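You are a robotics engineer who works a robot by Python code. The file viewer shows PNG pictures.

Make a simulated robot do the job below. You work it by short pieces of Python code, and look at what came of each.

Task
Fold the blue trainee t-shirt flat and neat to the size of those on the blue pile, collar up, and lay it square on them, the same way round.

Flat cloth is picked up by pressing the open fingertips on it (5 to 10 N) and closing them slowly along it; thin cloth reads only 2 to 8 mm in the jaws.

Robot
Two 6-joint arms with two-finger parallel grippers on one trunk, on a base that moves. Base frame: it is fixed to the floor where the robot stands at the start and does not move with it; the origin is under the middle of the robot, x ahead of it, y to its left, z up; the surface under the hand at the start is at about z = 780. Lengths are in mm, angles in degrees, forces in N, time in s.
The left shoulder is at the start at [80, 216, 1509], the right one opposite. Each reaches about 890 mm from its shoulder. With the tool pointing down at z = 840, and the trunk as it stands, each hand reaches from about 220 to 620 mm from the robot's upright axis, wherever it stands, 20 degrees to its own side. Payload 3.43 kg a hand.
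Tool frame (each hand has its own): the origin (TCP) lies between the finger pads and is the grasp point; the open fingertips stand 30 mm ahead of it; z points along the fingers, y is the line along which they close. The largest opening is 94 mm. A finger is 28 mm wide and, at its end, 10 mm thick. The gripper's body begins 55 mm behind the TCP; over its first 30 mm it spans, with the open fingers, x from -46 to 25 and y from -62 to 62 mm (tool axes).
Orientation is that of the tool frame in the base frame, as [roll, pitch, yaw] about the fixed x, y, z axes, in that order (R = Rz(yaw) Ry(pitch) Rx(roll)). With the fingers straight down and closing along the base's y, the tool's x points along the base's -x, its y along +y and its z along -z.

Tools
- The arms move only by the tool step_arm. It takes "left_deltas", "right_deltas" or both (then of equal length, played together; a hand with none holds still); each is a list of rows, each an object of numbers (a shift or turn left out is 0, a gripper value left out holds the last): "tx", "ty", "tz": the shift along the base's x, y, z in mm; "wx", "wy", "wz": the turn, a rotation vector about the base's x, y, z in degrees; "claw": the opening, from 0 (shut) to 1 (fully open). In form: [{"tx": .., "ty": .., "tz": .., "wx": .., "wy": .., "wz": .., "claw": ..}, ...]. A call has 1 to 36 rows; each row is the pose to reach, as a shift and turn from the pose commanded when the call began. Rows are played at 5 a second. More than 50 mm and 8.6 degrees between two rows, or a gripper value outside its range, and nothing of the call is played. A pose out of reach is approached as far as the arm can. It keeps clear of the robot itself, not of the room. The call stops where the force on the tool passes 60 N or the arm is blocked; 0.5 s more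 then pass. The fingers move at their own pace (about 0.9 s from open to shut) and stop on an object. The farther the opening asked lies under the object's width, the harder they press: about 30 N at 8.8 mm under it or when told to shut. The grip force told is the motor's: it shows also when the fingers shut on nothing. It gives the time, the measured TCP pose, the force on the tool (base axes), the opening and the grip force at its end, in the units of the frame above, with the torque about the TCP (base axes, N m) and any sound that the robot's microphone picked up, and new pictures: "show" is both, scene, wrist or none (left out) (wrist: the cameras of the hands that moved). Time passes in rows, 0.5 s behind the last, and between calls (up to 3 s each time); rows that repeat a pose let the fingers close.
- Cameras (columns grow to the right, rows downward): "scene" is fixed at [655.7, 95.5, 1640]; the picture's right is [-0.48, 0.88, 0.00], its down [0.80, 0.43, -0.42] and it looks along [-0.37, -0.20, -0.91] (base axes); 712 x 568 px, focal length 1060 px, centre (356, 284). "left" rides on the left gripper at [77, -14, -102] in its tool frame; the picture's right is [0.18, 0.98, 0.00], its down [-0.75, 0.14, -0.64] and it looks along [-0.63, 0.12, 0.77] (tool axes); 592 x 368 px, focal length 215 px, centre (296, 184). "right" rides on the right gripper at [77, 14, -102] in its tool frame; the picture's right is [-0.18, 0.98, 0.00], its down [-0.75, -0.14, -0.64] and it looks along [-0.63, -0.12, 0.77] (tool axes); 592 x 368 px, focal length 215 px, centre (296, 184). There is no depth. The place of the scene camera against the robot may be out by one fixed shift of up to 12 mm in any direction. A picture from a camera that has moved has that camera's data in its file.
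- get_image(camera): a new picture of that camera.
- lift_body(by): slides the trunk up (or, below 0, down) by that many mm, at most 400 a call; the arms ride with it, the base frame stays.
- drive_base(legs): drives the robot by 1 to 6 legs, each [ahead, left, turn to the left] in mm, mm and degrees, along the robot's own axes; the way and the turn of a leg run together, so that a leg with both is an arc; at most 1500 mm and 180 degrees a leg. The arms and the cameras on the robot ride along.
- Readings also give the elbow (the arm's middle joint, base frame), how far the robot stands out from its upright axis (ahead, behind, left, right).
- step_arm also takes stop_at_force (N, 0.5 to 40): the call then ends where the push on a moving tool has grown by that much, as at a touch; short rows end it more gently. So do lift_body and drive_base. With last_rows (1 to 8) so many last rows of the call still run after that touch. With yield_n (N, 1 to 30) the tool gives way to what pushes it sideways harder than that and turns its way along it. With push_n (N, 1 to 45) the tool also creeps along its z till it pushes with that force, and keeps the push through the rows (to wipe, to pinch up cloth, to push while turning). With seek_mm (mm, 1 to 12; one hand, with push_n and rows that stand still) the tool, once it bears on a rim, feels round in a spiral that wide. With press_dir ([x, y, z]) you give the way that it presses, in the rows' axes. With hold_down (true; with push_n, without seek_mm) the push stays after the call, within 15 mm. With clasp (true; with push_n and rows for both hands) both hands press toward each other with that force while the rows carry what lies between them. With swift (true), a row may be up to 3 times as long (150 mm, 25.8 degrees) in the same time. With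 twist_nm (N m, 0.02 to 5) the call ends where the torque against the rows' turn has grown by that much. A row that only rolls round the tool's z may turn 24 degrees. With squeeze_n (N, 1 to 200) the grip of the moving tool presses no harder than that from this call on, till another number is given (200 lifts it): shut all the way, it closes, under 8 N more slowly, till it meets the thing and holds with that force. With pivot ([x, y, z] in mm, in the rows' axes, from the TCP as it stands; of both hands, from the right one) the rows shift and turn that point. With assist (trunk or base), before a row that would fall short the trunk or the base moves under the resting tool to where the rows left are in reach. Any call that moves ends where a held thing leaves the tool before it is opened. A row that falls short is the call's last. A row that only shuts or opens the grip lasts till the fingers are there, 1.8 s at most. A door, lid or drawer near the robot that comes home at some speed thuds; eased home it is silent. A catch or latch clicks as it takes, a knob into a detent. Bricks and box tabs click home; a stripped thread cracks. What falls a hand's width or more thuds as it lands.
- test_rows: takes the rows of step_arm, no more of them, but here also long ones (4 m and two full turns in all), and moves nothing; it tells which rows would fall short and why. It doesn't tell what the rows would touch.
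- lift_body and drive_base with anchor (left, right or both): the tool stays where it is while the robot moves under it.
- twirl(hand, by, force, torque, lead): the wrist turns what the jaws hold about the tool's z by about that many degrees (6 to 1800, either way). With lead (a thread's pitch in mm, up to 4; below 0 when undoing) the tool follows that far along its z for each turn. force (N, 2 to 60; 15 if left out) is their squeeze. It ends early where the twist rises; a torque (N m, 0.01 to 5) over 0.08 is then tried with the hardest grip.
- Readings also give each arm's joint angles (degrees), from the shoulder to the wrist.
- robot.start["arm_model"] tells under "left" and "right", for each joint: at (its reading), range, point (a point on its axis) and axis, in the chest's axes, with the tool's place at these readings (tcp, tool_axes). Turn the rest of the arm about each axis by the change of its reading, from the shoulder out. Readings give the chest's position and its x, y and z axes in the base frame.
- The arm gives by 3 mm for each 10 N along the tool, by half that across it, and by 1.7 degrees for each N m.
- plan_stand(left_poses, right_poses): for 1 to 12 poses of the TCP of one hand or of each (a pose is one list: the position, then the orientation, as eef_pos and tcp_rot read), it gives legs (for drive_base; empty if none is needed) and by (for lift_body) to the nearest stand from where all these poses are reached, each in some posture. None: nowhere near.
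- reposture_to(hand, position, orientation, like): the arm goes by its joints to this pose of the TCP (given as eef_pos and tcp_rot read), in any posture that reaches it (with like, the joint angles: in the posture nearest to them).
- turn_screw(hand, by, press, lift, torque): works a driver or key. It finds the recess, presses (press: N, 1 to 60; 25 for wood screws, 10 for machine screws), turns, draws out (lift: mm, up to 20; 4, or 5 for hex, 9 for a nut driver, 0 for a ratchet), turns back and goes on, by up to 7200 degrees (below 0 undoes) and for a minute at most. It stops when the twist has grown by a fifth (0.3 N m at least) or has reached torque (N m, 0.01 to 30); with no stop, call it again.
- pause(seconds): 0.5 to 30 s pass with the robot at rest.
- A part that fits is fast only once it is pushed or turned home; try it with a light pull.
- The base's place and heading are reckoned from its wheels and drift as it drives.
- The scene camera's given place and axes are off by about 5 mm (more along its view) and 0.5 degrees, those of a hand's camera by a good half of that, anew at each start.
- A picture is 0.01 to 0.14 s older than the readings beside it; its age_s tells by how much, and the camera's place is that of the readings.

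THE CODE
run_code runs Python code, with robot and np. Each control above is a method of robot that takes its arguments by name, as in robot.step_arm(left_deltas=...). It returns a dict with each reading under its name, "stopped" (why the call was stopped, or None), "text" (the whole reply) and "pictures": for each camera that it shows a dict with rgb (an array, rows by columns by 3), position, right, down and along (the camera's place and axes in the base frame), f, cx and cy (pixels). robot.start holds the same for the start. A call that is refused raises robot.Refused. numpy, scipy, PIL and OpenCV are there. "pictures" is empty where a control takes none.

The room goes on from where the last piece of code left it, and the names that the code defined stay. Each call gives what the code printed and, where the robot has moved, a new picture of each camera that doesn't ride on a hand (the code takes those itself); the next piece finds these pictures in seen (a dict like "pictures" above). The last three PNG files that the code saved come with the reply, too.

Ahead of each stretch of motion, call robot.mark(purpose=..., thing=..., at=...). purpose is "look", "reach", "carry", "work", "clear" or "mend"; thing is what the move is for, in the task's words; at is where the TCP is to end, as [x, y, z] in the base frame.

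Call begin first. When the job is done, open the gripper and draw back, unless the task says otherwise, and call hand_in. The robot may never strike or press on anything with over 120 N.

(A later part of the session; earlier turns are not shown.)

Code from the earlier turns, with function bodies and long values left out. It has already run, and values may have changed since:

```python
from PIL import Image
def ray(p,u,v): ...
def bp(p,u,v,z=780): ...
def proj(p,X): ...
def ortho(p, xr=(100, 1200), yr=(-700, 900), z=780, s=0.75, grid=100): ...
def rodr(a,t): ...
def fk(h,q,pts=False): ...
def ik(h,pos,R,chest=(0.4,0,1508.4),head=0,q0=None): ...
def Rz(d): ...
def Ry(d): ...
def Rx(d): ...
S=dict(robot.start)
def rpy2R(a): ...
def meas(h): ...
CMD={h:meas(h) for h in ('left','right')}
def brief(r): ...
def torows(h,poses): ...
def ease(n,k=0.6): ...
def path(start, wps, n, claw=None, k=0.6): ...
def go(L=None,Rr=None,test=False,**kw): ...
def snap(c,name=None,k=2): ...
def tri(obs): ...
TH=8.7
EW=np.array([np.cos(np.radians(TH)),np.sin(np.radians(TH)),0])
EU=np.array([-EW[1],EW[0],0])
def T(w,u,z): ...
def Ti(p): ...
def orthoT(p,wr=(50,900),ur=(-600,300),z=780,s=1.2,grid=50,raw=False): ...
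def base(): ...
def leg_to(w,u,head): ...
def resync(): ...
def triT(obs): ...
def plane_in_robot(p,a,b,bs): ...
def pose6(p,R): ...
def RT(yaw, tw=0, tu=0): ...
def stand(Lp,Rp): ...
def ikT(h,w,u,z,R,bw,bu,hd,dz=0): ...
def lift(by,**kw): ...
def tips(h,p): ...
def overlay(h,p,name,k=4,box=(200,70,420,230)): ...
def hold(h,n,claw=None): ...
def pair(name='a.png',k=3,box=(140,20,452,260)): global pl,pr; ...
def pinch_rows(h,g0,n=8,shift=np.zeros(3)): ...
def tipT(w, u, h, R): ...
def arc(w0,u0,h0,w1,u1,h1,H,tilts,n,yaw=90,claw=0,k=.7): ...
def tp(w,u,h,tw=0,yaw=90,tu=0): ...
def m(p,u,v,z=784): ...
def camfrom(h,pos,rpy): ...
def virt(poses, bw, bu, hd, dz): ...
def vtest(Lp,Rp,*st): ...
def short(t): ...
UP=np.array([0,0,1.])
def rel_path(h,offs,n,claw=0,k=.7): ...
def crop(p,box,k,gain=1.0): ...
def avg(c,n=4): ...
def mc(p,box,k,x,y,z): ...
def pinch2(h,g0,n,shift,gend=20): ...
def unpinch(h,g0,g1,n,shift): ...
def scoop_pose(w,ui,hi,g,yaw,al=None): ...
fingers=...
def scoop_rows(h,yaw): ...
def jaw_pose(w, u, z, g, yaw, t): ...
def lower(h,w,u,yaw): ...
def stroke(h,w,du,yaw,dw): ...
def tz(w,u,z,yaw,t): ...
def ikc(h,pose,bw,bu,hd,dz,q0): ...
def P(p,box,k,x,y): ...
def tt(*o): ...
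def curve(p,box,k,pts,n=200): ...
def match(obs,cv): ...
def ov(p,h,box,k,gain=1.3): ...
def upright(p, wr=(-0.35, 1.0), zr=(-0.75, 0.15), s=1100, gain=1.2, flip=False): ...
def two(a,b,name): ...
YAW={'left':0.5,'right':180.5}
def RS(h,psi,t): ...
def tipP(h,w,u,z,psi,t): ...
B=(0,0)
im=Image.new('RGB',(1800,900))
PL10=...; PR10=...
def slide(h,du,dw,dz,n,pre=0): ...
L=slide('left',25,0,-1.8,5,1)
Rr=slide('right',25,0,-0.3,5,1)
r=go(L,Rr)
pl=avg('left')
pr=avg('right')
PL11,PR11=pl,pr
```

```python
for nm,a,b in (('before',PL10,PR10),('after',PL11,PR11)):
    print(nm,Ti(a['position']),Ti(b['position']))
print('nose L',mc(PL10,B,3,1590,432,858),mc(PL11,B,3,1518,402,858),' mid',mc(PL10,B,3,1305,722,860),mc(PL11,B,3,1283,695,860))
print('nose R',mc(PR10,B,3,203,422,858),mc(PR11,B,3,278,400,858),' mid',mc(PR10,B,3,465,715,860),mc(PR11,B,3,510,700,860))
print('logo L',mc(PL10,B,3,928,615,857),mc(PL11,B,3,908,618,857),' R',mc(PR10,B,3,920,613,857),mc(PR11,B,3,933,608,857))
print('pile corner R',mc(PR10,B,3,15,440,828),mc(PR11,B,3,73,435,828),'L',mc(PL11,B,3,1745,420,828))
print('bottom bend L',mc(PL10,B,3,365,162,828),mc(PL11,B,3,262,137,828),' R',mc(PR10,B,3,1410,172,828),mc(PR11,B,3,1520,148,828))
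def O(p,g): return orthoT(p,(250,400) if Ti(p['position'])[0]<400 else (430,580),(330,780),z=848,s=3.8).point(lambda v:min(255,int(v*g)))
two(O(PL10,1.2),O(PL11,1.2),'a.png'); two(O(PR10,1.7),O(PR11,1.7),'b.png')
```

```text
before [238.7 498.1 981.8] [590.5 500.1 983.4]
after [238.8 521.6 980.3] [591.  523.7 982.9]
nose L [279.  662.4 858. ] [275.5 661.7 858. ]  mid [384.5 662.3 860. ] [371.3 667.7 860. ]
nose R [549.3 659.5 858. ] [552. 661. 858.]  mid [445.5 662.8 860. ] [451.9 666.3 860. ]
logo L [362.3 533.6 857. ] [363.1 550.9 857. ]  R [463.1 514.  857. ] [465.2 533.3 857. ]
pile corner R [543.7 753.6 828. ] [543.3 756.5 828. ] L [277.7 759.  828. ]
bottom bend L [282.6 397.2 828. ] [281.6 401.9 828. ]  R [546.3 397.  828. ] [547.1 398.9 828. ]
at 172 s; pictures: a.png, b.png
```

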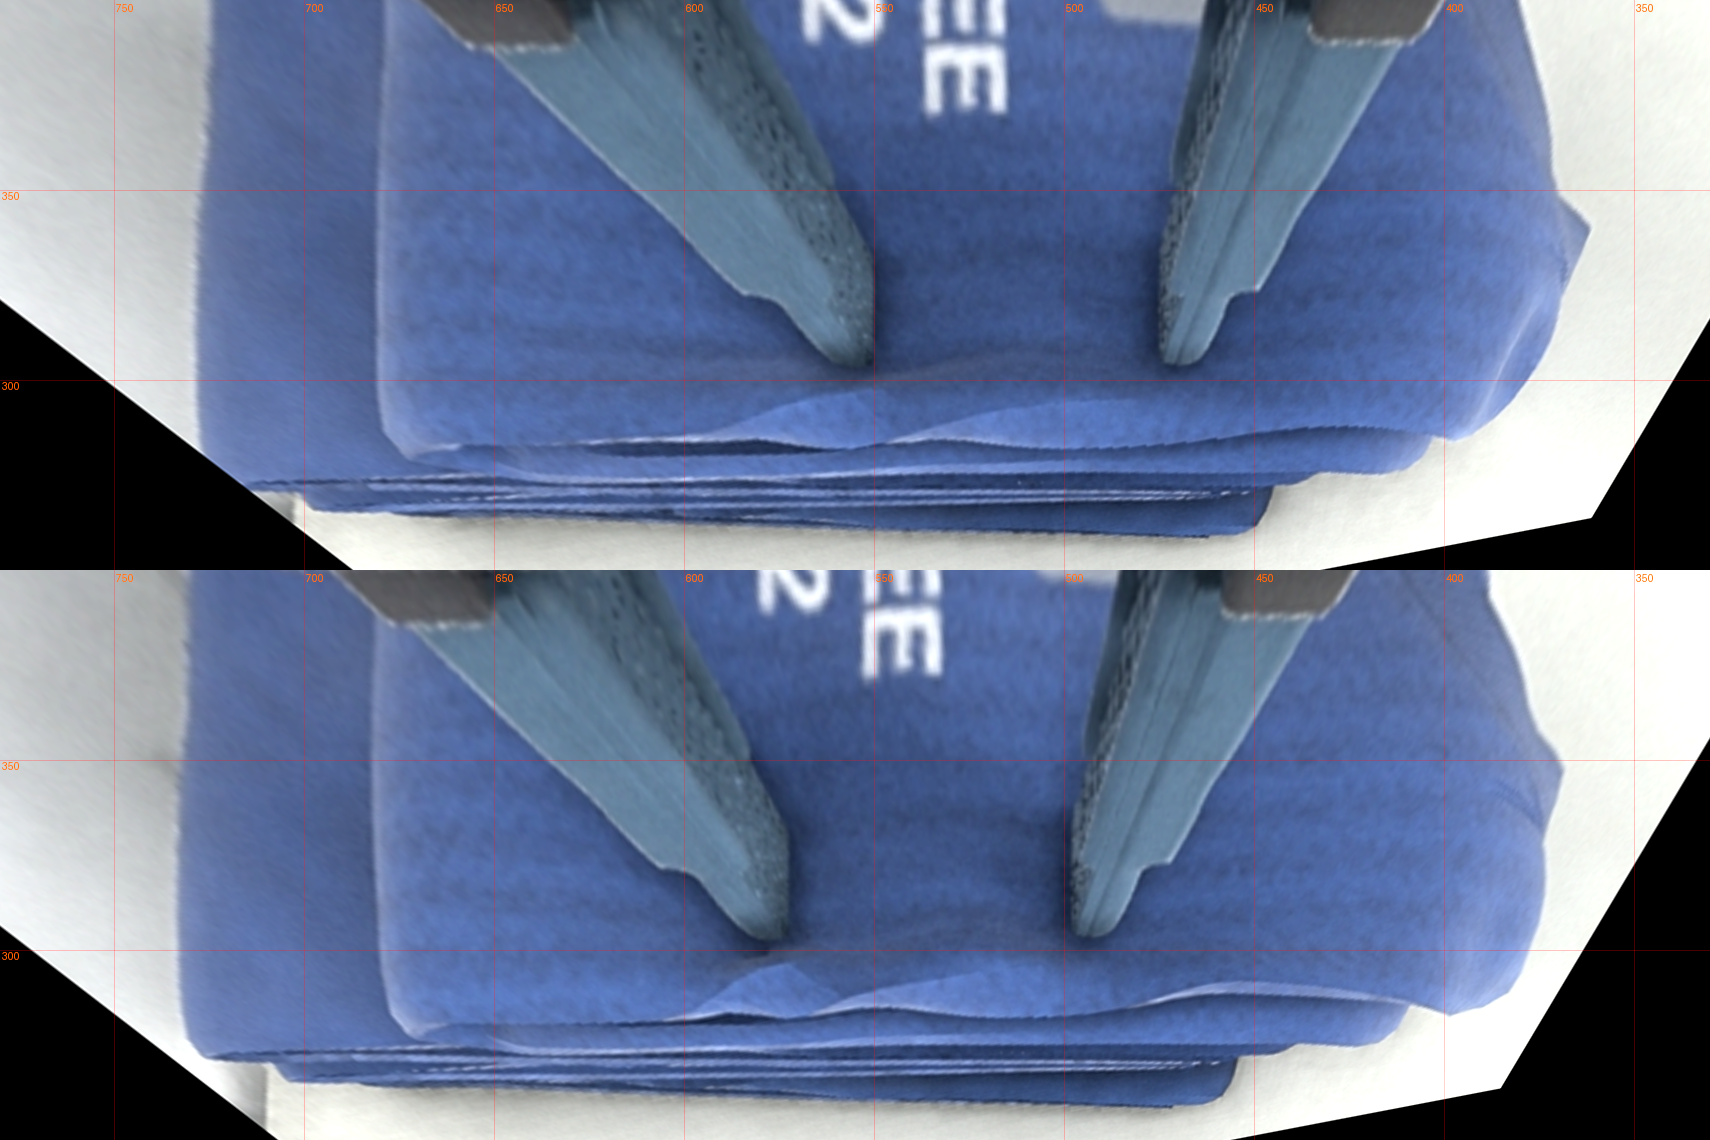

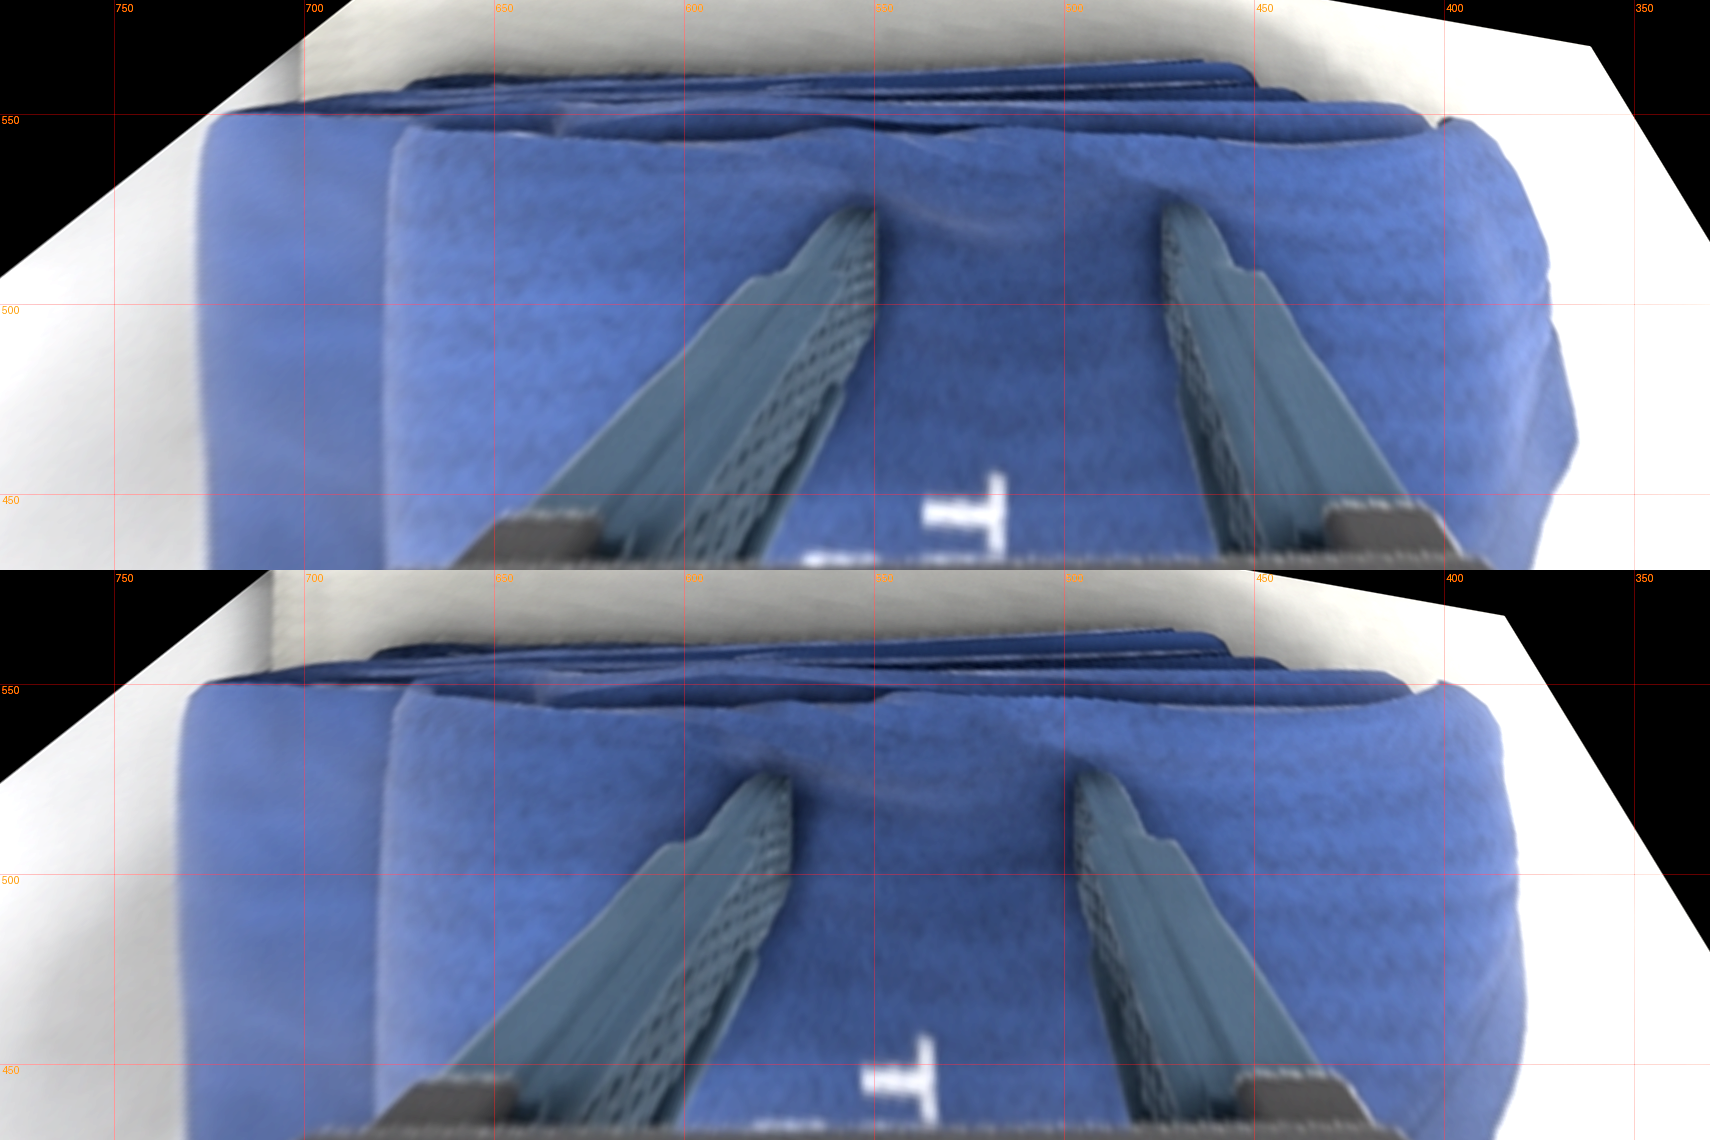

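```python
resync()
L=hold('left',4)+slide('left',15,0,0,5); Rr=hold('right',4)+slide('right',15,0,0,5)
r=go(L,Rr,push_n=10)
print(r['text'][-400:])
print(fingers('left'),fingers('right'))
pl=avg('left');pr=avg('right'); PL12,PR12=pl,pr
two(O(PL11,1.2),O(PL12,1.2),'a.png'); two(O(PR11,1.7),O(PR12,1.7),'b.png')
two(crop(pl,(0,0,592,260),3,1.1),crop(pr,(0,0,592,260),3,1.6),'c.png')
```

```text
t 173.8 stopped: None | base [-73.9, 55.2, 73.2] chest [-73.7, 53.6, 1248.9]
  left [228.8, 592.4, 877.2] [-180.0, 0.4, -171.0] F [2.3, -5.2, 10.9] w 70.8 gf 0.5 elb [-18.0, 392.0, 1054.0] q [-33.5, 51.8, 0.0, 49.5, 0.3, -101.1, -30.5]
  right [424.0, 623.0, 878.5] [180.0, -0.2, 9.3] F [2.4, -5.6, 10.4] w 70.4 gf 0.1 elb [287.0, 340.0, 1040.9] q [8.7, 49.4, 0.0, 54.5, -0.2, -104.0, -125.0]
  extra {"left joints allow a turn about the tool's z of": [140.0, -200.0], "right joints allow a turn about the tool's z of": [290.0, -40.0], 'stops so far': 1}
  (cmd reset to measured) left
  (cmd reset to measured) right

left joints allow a turn about the tool's z of: [140.0, -200.0]
right joints allow a turn about the tool's z of: [290.0, -40.0]
trunk travel left (down, up): [-580.0, 260.0]
robot x, y, heading: [-73.9, 55.2, 73.2]
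stands out: [740.0, 390.0, 380.0, 410.0]
chest position: [-73.7, 53.6, 1248.9]
chest axes: [[0.293, 0.9561, 0.0032], [-0.9561, 0.293, -0.0001], [-0.0011, -0.0031, 1.0]]
stops so far: 1
(array([316.2, 515.6, 847.2]), array([315.8, 593.4, 847.2])) (array([513.8, 516.5, 848.5]), array([513. , 593.9, 848.5]))
at 174 s; pictures: scene, a.png, b.png, c.png
```

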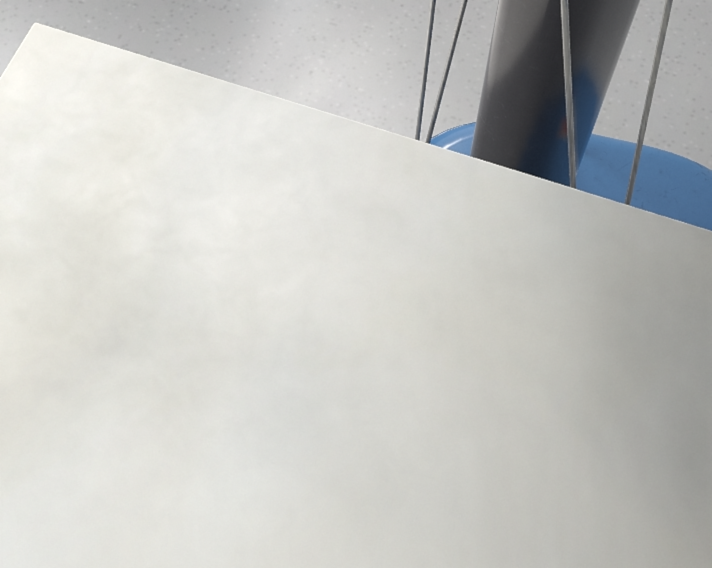

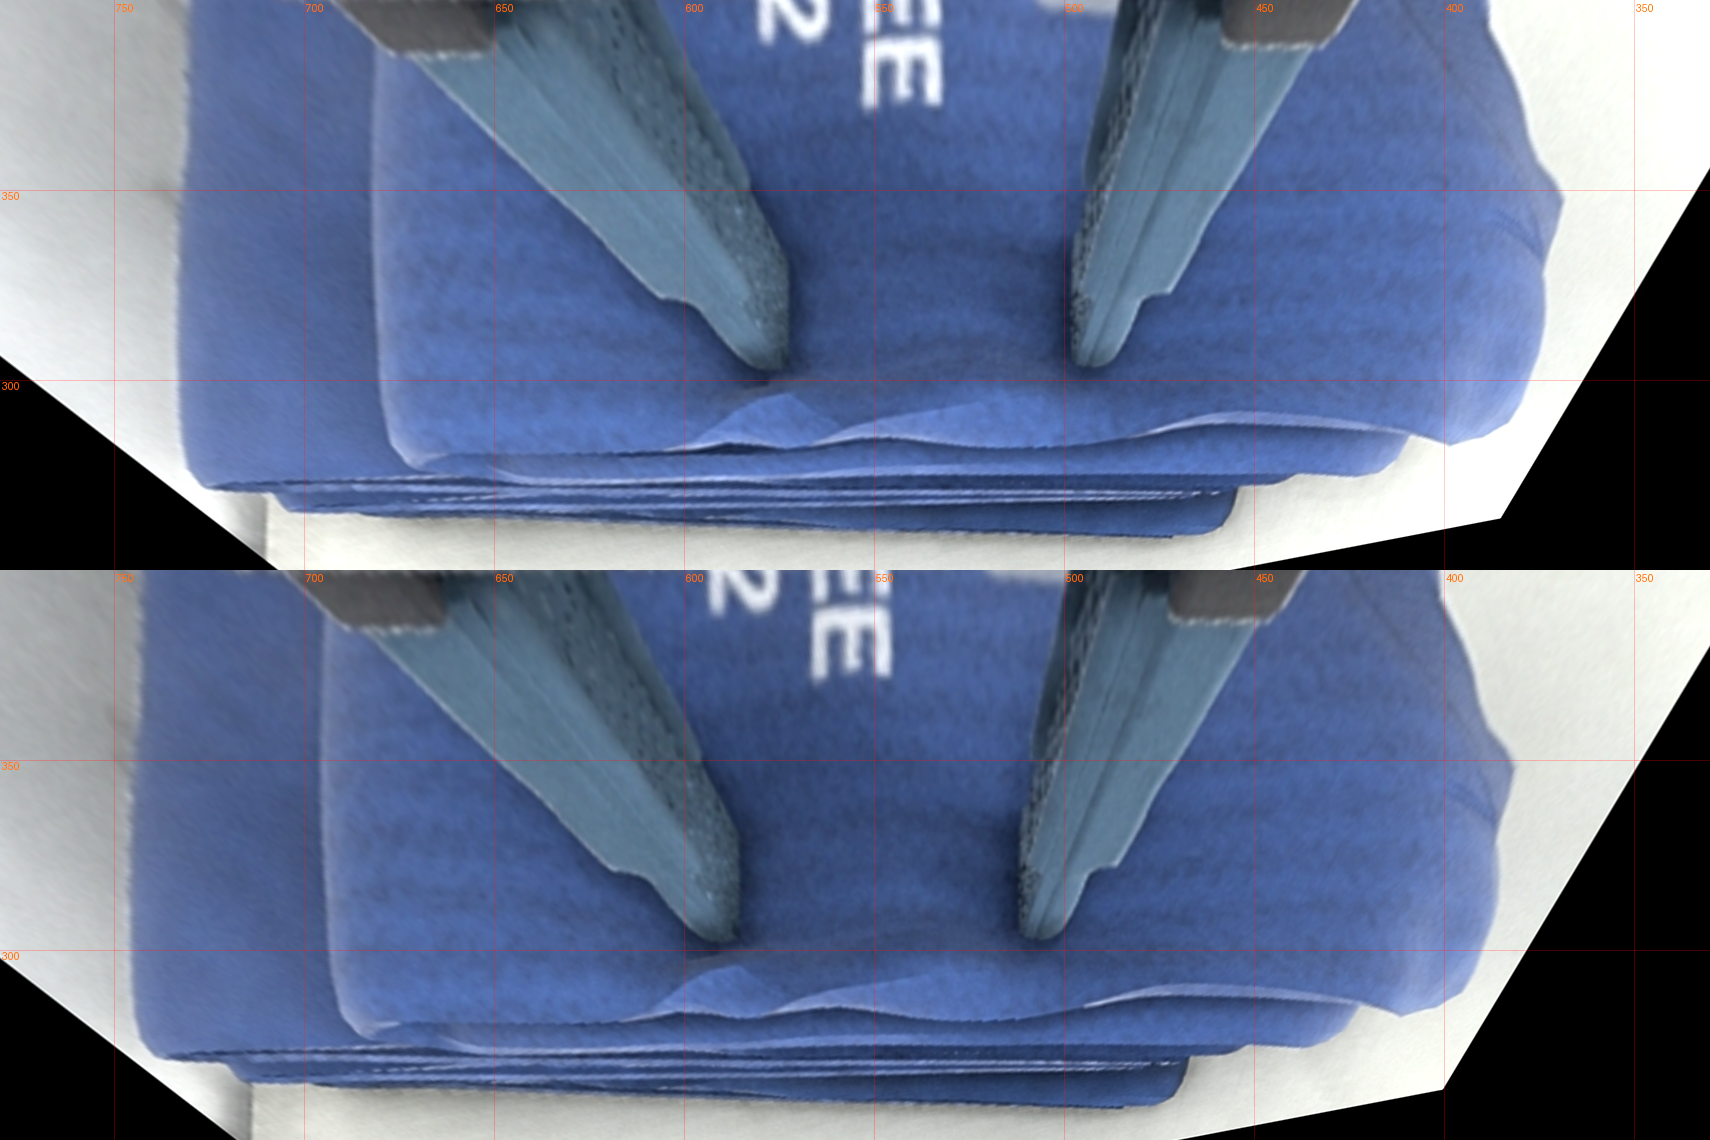

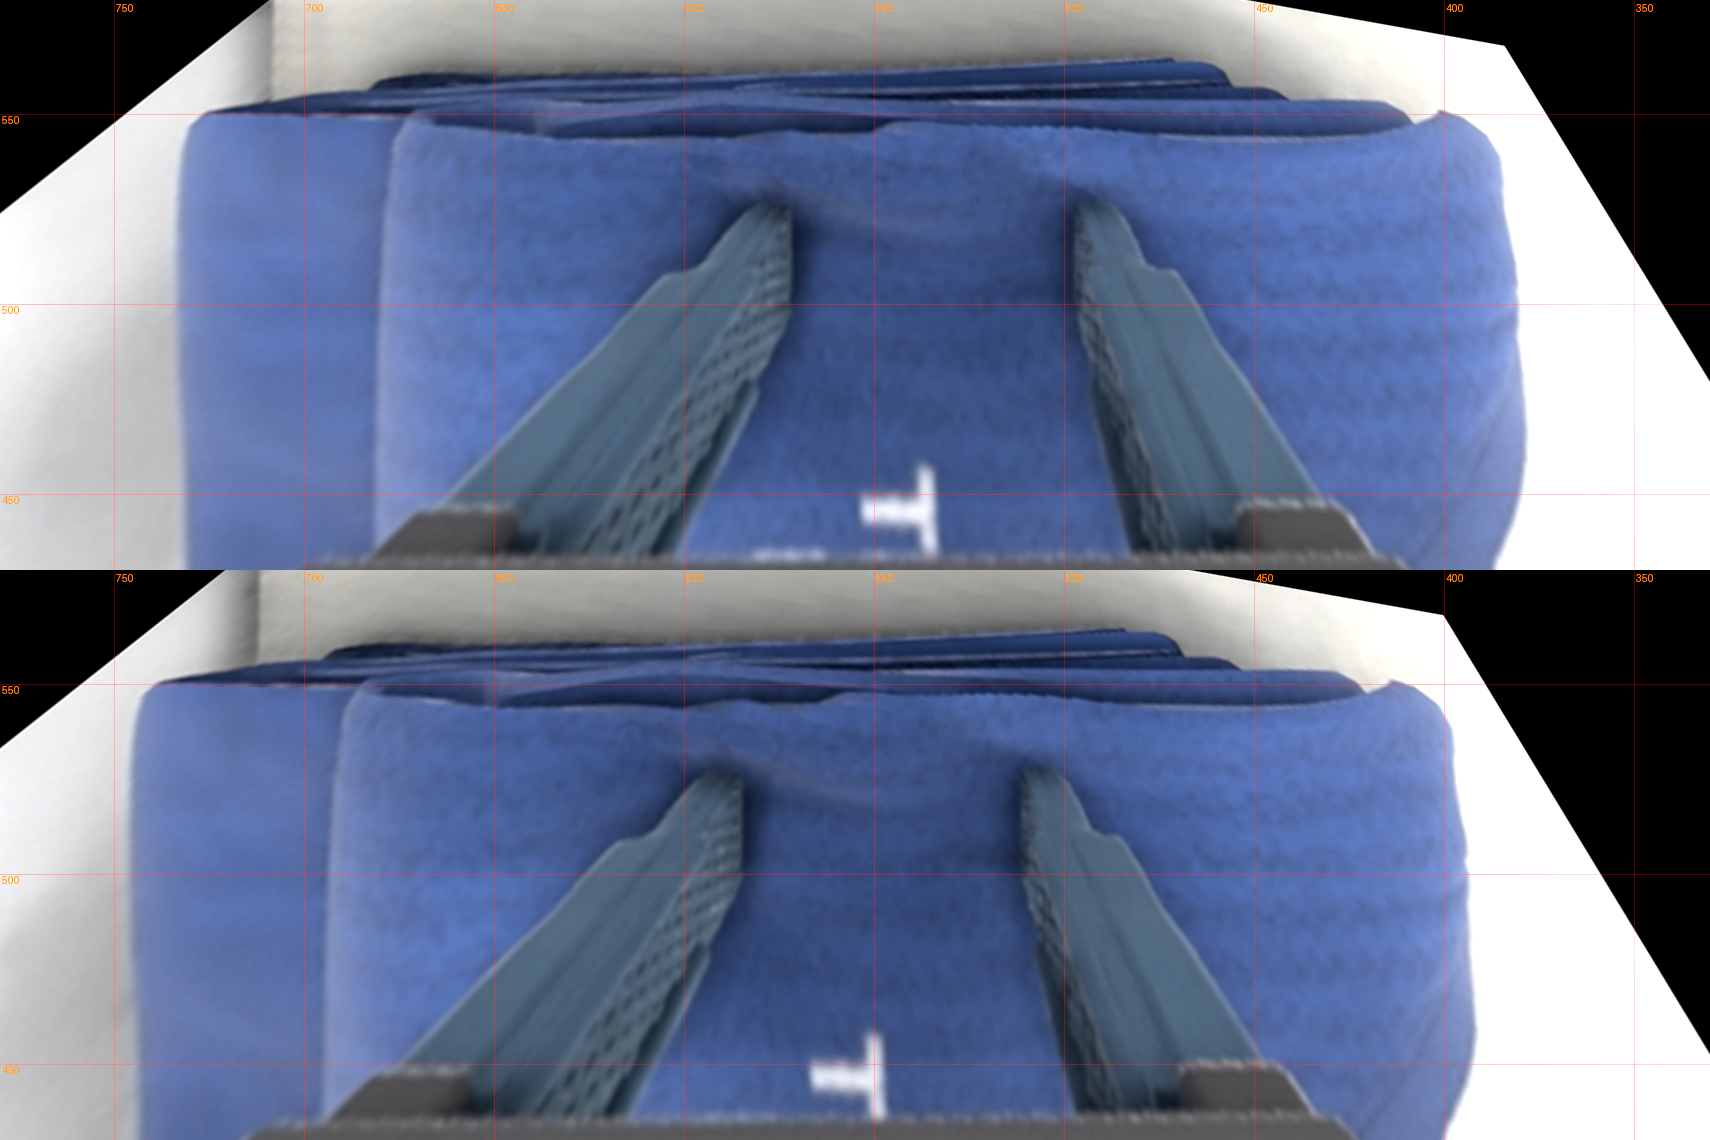

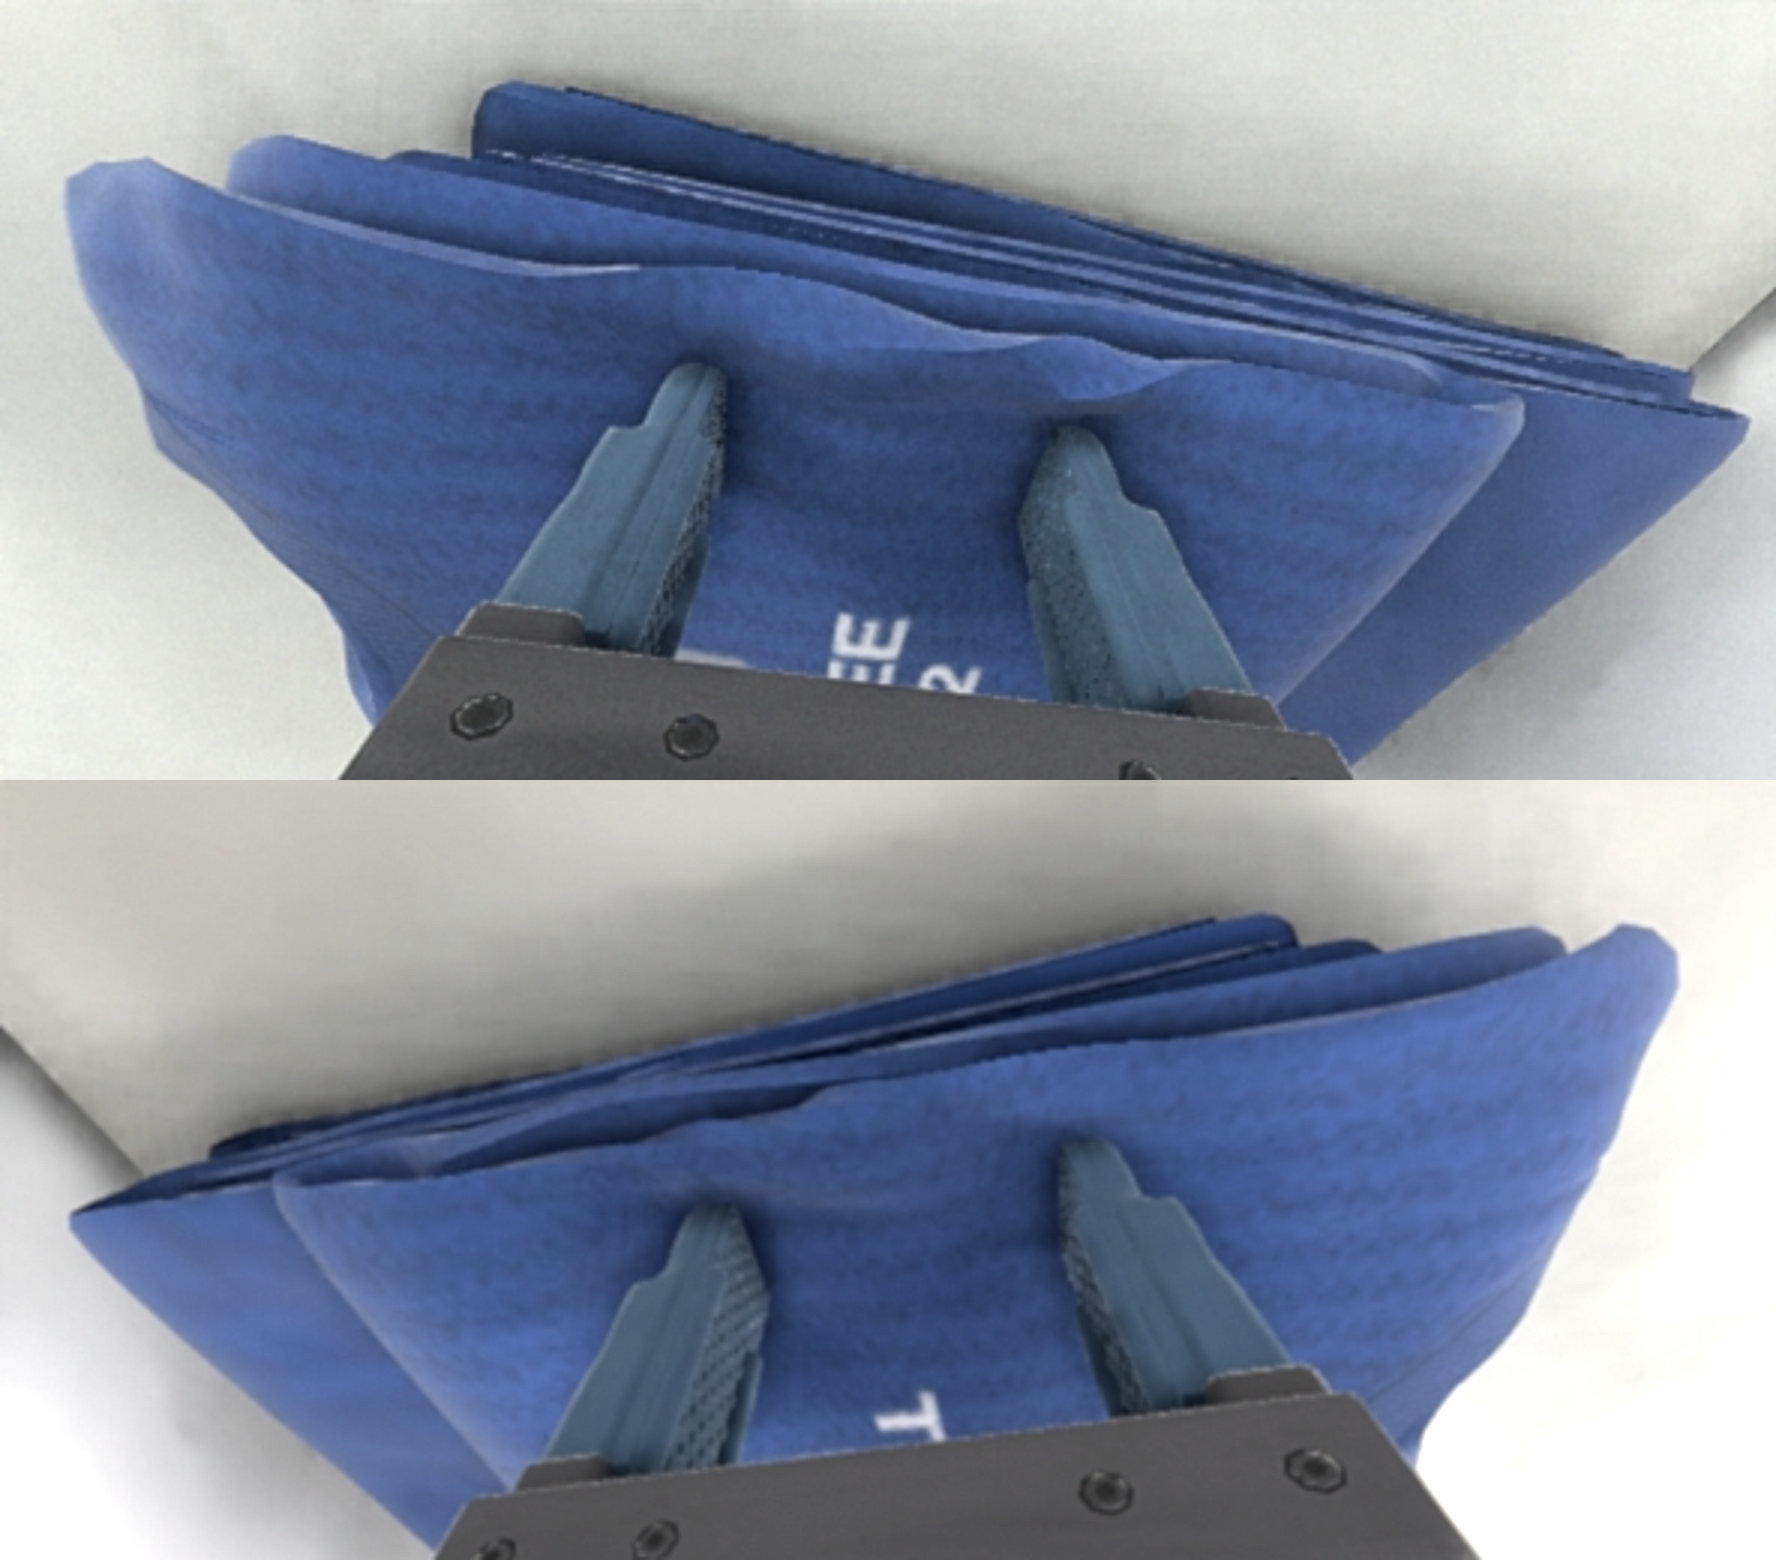

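```python
robot.mark(purpose='mend',thing='blue pile, slid back to its place',at=[float(x) for x in meas('left')[0]-14*EU])
def back(h,dz):
    rows=slide(h,-16,0,0,4); p,R,_=rows[-1]
    return rows+[(p,R,None),(p+UP*dz+EU*1.0,R,None),(p+UP*dz+EU*1.0,R,None),(p+UP*dz+EU*1.0,R,None)]
r=go(back('left',4.0),back('right',4.3))
print(fingers('left'),fingers('right'))
pl=avg('left');pr=avg('right'); PL13,PR13=pl,pr
two(O(PL11,1.2),O(PL13,1.2),'a.png'); two(O(PR11,1.7),O(PR13,1.7),'b.png')
```

```text
t 176.2 stopped: None | base [-73.9, 55.2, 73.2] chest [-73.5, 56.9, 1248.8]
  left [229.8, 582.2, 878.1] [179.6, 0.4, -170.9] F [-0.8, 5.1, 5.3] w 70.6 gf 0.0 elb [-19.0, 384.0, 1044.0] q [-34.6, 49.9, 0.0, 53.7, -0.2, -103.2, -29.3]
  right [425.1, 612.3, 879.5] [-179.8, -0.1, 9.3] F [-0.6, 1.7, 5.3] w 70.4 gf 0.0 elb [286.0, 330.0, 1028.0] q [9.4, 46.8, 0.0, 60.0, 0.1, -106.6, -125.7]
  extra {'left_mean force': [-0.89, 5.0, 5.2], 'right_mean force': [-1.03, 2.63, 5.21], "left joints allow a turn about the tool's z of": [140.0, -200.0], "right joints allow a turn about the tool's z of": [290.0, -40.0], 'stops so far': 1}
  (cmd reset to measured) left
  (cmd reset to measured) right
(array([315.7, 505.7, 847.9]), array([315.1, 583.3, 848.4])) (array([513.2, 505.9, 849.4]), array([512.4, 583.3, 849.6]))
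at 176 s; pictures: scene, a.png, b.png
```

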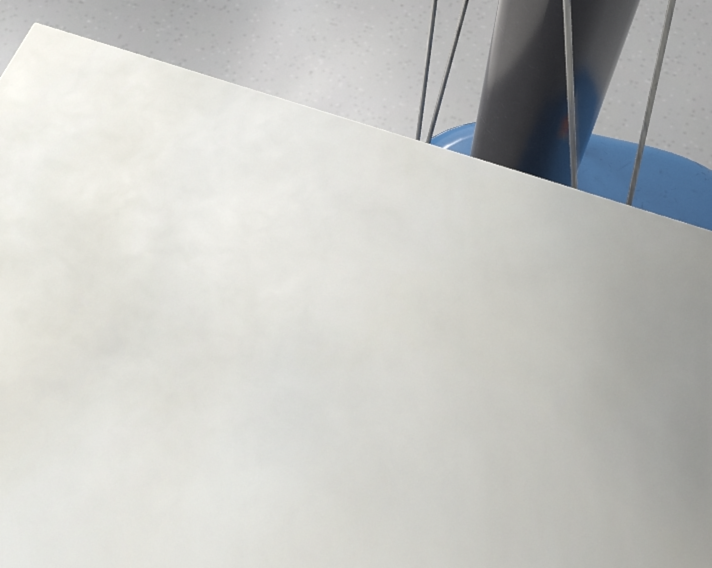

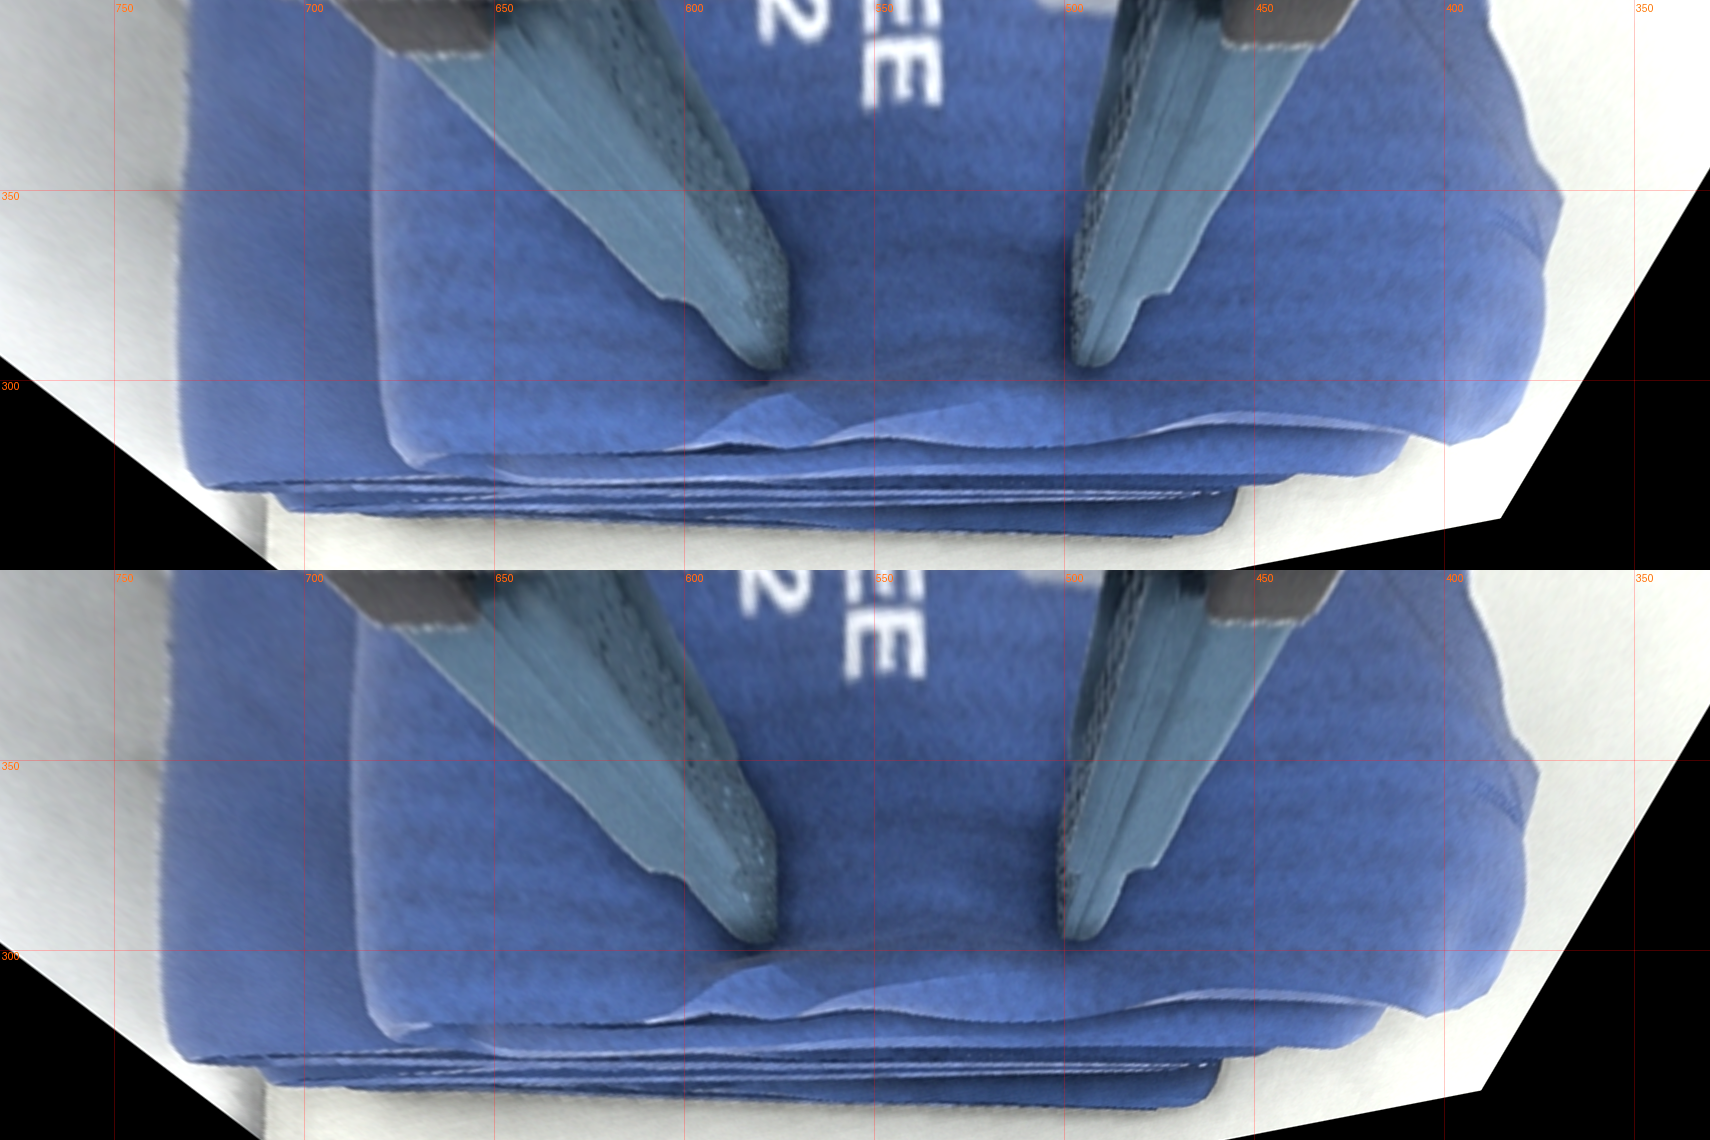

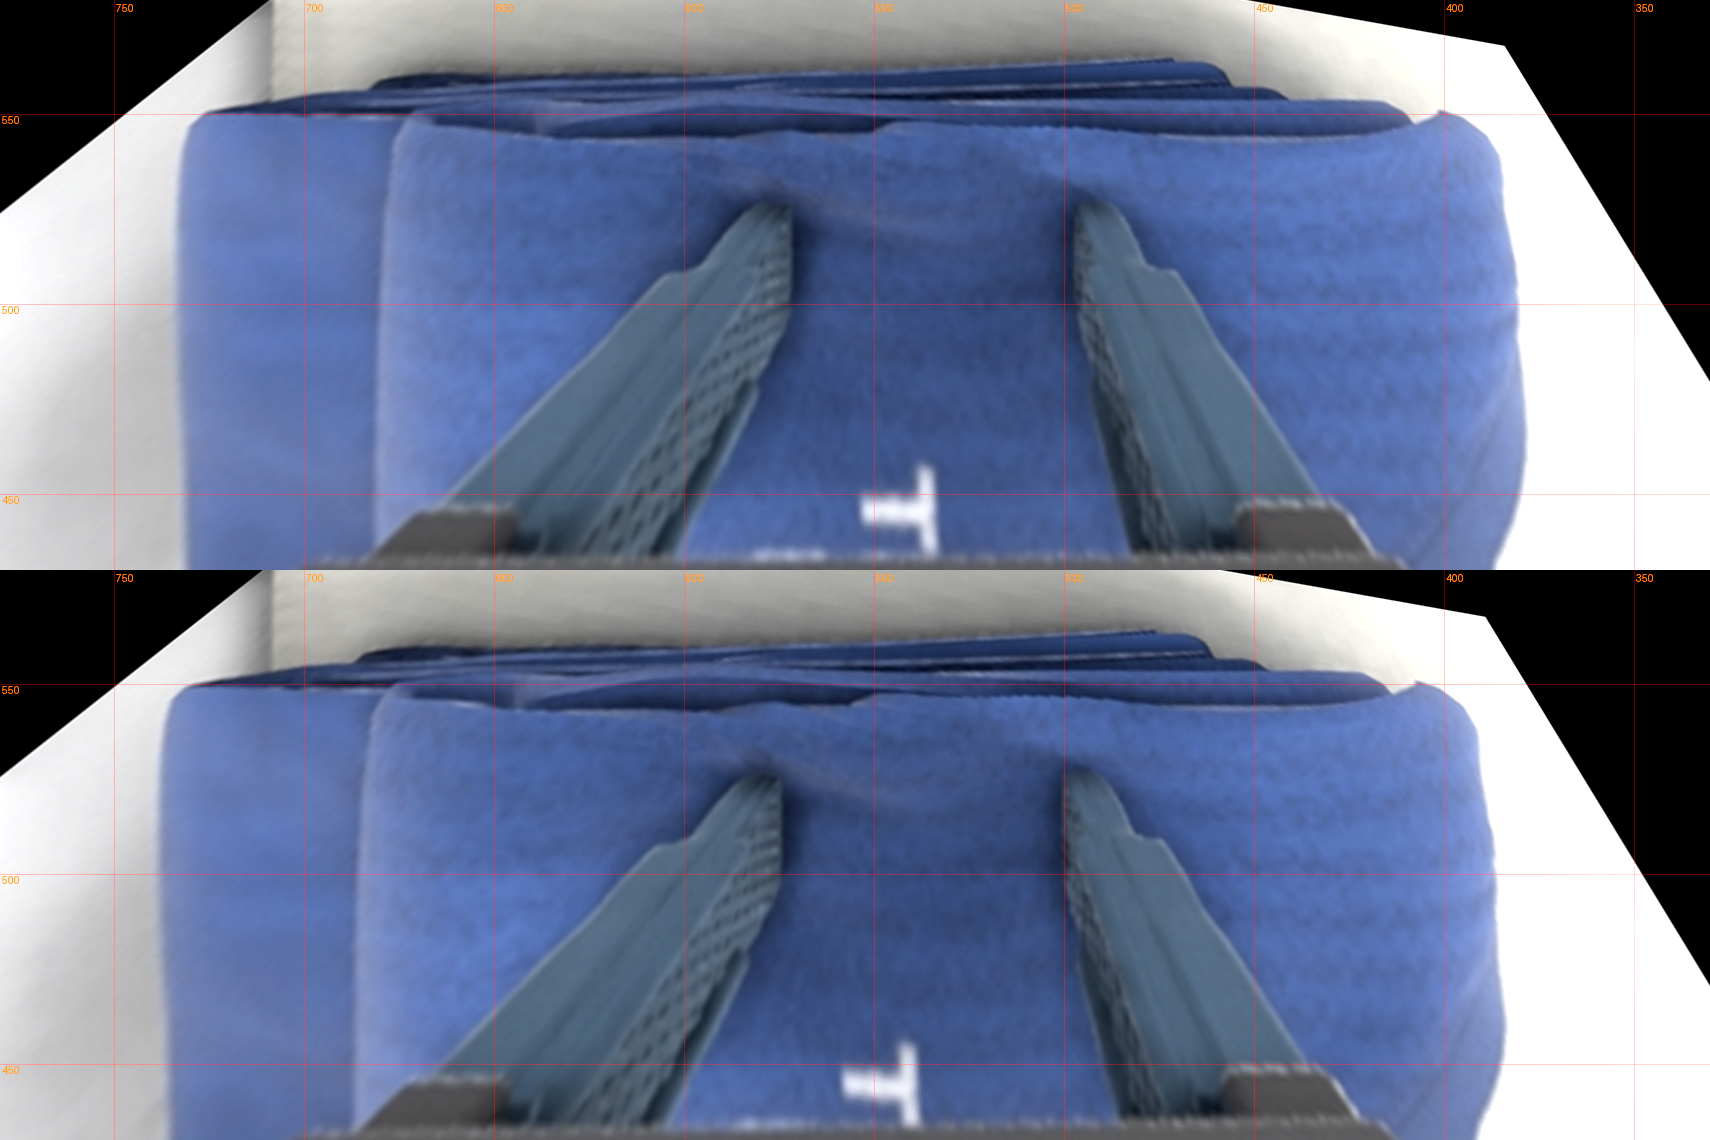

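```python
bw,bu,_=Ti([*base()[:2],0]); hd=base()[2]-TH; print(bw,bu,hd)
qL=S['left_joint angles'];qR=S['right_joint angles']
def tipQ(h,w,u,z,tw,tu):
    R=RT(YAW[h],tw,tu); return (T(w,u,z)-30*R[:,2],R)
for dz in (-260,-320,-380):
    print('trunk',dz)
    for tw,tu,u_,z_ in [(0,0,645,846),(10,0,645,846),(20,0,645,846),(20,-8,645,846),(30,-8,645,846),(10,0,645,885),(10,20,690,865),(0,40,750,860),(0,50,760,860),(0,40,700,930)]:
        print('  ',(tw,tu,u_,z_),'R',ikc('right',tipQ('right',500,u_,z_,tw,tu),bw,bu,hd,dz,qR),' L',ikc('left',tipQ('left',320,u_,z_,tw,tu),bw,bu,hd,dz,qL))
```

```text
-64.7 65.7 64.5
trunk -260
   (0, 0, 645, 846) R ([4, 70, 0, 12, 0, -79, -120], 17, [337.0, 353.0, 1161.0])  L ([-27, 70, 0, 12, 0, -80, -37], 15, [56.0, 444.0, 1161.0])
   (10, 0, 645, 846) R ([1, 70, 0, 12, -9, -77, -115], 5, [320.0, 361.0, 1158.0])  L ([-25, 61, 0, 31, 6, -84, -39], 0, [33.0, 443.0, 1104.0])
   (20, 0, 645, 846) R ([-2, 61, 0, 29, -19, -82, -112], 0, [295.0, 353.0, 1106.0])  L ([-23, 51, 0, 50, 13, -85, -41], 0, [2.0, 432.0, 1047.0])
   (20, -8, 645, 846) R ([-3, 69, 0, 12, -22, -79, -108], 17, [297.0, 370.0, 1152.0])  L ([-21, 58, 0, 35, 20, -84, -45], 0, [10.0, 457.0, 1087.0])
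   (30, -8, 645, 846) R ([-6, 67, 0, 12, -31, -77, -102], 11, [279.0, 374.0, 1143.0])  L ([-18, 50, 0, 48, 27, -83, -48], 0, [-18.0, 447.0, 1042.0])
   (10, 0, 645, 885) R ([1, 69, 0, 22, -9, -86, -116], 0, [319.0, 360.0, 1151.0])  L ([-25, 60, 0, 39, 6, -91, -38], 0, [32.0, 442.0, 1102.0])
   (10, 20, 690, 865) R ([2, 55, 0, 43, 1, -76, -120], 0, [313.0, 327.0, 1072.0])  L ([-28, 54, 0, 46, -10, -80, -35], 0, [26.0, 418.0, 1064.0])
   (0, 40, 750, 860) R ([6, 61, 0, 24, 25, -52, -132], 0, [338.0, 331.0, 1106.0])  L ([-30, 66, 0, 12, -38, -59, -20], 5, [62.0, 425.0, 1138.0])
   (0, 50, 760, 860) R ([7, 55, 0, 31, 34, -46, -138], 0, [333.0, 314.0, 1070.0])  L ([-32, 64, 0, 12, -51, -56, -11], 4, [62.0, 416.0, 1123.0])
   (0, 40, 700, 930) R ([8, 48, 0, 62, 22, -76, -123], 0, [328.0, 290.0, 1035.0])  L ([-34, 54, 0, 51, -34, -83, -32], 0, [47.0, 389.0, 1065.0])
trunk -320
   (0, 0, 645, 846) R ([4, 75, 0, 12, 0, -86, -120], 9, [340.0, 359.0, 1132.0])  L ([-27, 75, 0, 12, 0, -86, -37], 7, [61.0, 448.0, 1132.0])
   (10, 0, 645, 846) R ([1, 68, 0, 28, -9, -91, -117], 0, [318.0, 358.0, 1085.0])  L ([-25, 61, 0, 42, 6, -95, -38], 0, [34.0, 443.0, 1045.0])
   (20, 0, 645, 846) R ([-2, 60, 0, 41, -18, -93, -116], 0, [295.0, 352.0, 1042.0])  L ([-23, 53, 0, 56, 13, -94, -39], 0, [7.0, 437.0, 998.0])
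   (20, -8, 645, 846) R ([-3, 74, 0, 12, -21, -85, -110], 7, [299.0, 377.0, 1123.0])  L ([-21, 58, 0, 45, 20, -94, -42], 0, [11.0, 458.0, 1030.0])
   (30, -8, 645, 846) R ([-6, 72, 0, 12, -31, -84, -104], 0, [281.0, 382.0, 1114.0])  L ([-18, 51, 0, 56, 27, -91, -43], 0, [-14.0, 451.0, 990.0])
   (10, 0, 645, 885) R ([1, 68, 0, 33, -9, -97, -118], 0, [319.0, 359.0, 1089.0])  L ([-25, 63, 0, 45, 6, -100, -37], 0, [37.0, 446.0, 1055.0])
   (10, 20, 690, 865) R ([2, 57, 0, 50, 1, -85, -120], 0, [315.0, 332.0, 1023.0])  L ([-28, 56, 0, 53, -10, -89, -36], 0, [31.0, 422.0, 1015.0])
   (0, 40, 750, 860) R ([6, 59, 0, 40, 22, -64, -125], 0, [334.0, 326.0, 1031.0])  L ([-30, 63, 0, 32, -34, -72, -29], 0, [55.0, 420.0, 1054.0])
   (0, 50, 760, 860) R ([7, 53, 0, 45, 29, -57, -129], 0, [330.0, 309.0, 1001.0])  L ([-32, 59, 0, 34, -44, -68, -24], 0, [51.0, 408.0, 1031.0])
   (0, 40, 700, 930) R ([8, 52, 0, 66, 21, -83, -120], 0, [335.0, 301.0, 994.0])  L ([-34, 57, 0, 56, -34, -90, -37], 0, [55.0, 394.0, 1022.0])
trunk -380
   (0, 0, 645, 846) R ([4, 80, 0, 12, 0, -92, -120], 4, [342.0, 362.0, 1103.0])  L ([-27, 80, 0, 12, 0, -92, -37], 2, [64.0, 450.0, 1103.0])
   (10, 0, 645, 846) R ([1, 69, 0, 35, -9, -100, -119], 0, [320.0, 361.0, 1035.0])  L ([-25, 64, 0, 46, 6, -102, -37], 0, [39.0, 448.0, 1003.0])
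   (20, 0, 645, 846) R ([-2, 63, 0, 46, -19, -100, -118], 0, [297.0, 358.0, 998.0])  L ([-23, 56, 0, 60, 13, -101, -37], 0, [15.0, 445.0, 958.0])
   (20, -8, 645, 846) R ([-3, 79, 0, 12, -21, -91, -112], 1, [300.0, 381.0, 1095.0])  L ([-21, 61, 0, 50, 20, -101, -39], 0, [17.0, 463.0, 987.0])
   (30, -8, 645, 846) R ([-6, 68, 0, 31, -31, -97, -112], 0, [279.0, 376.0, 1030.0])  L ([-18, 54, 0, 61, 27, -98, -40], 0, [-6.0, 458.0, 947.0])
   (10, 0, 645, 885) R ([1, 72, 0, 37, -9, -104, -119], 0, [321.0, 364.0, 1051.0])  L ([-25, 67, 0, 47, 7, -106, -37], 0, [44.0, 451.0, 1020.0])
   (10, 20, 690, 865) R ([2, 61, 0, 54, 1, -92, -120], 0, [320.0, 341.0, 984.0])  L ([-28, 60, 0, 56, -10, -96, -37], 0, [40.0, 429.0, 977.0])
   (0, 40, 750, 860) R ([6, 60, 0, 47, 20, -73, -122], 0, [337.0, 330.0, 982.0])  L ([-30, 63, 0, 40, -33, -80, -35], 0, [57.0, 421.0, 1000.0])
   (0, 50, 760, 860) R ([7, 55, 0, 53, 27, -65, -125], 0, [333.0, 314.0, 951.0])  L ([-32, 59, 0, 44, -42, -75, -32], 0, [53.0, 408.0, 974.0])
   (0, 40, 700, 930) R ([8, 57, 0, 68, 21, -90, -118], 0, [343.0, 314.0, 960.0])  L ([-34, 61, 0, 58, -34, -95, -40], 0, [65.0, 400.0, 988.0])
at 176 s; pictures: none, as the robot has not moved
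```

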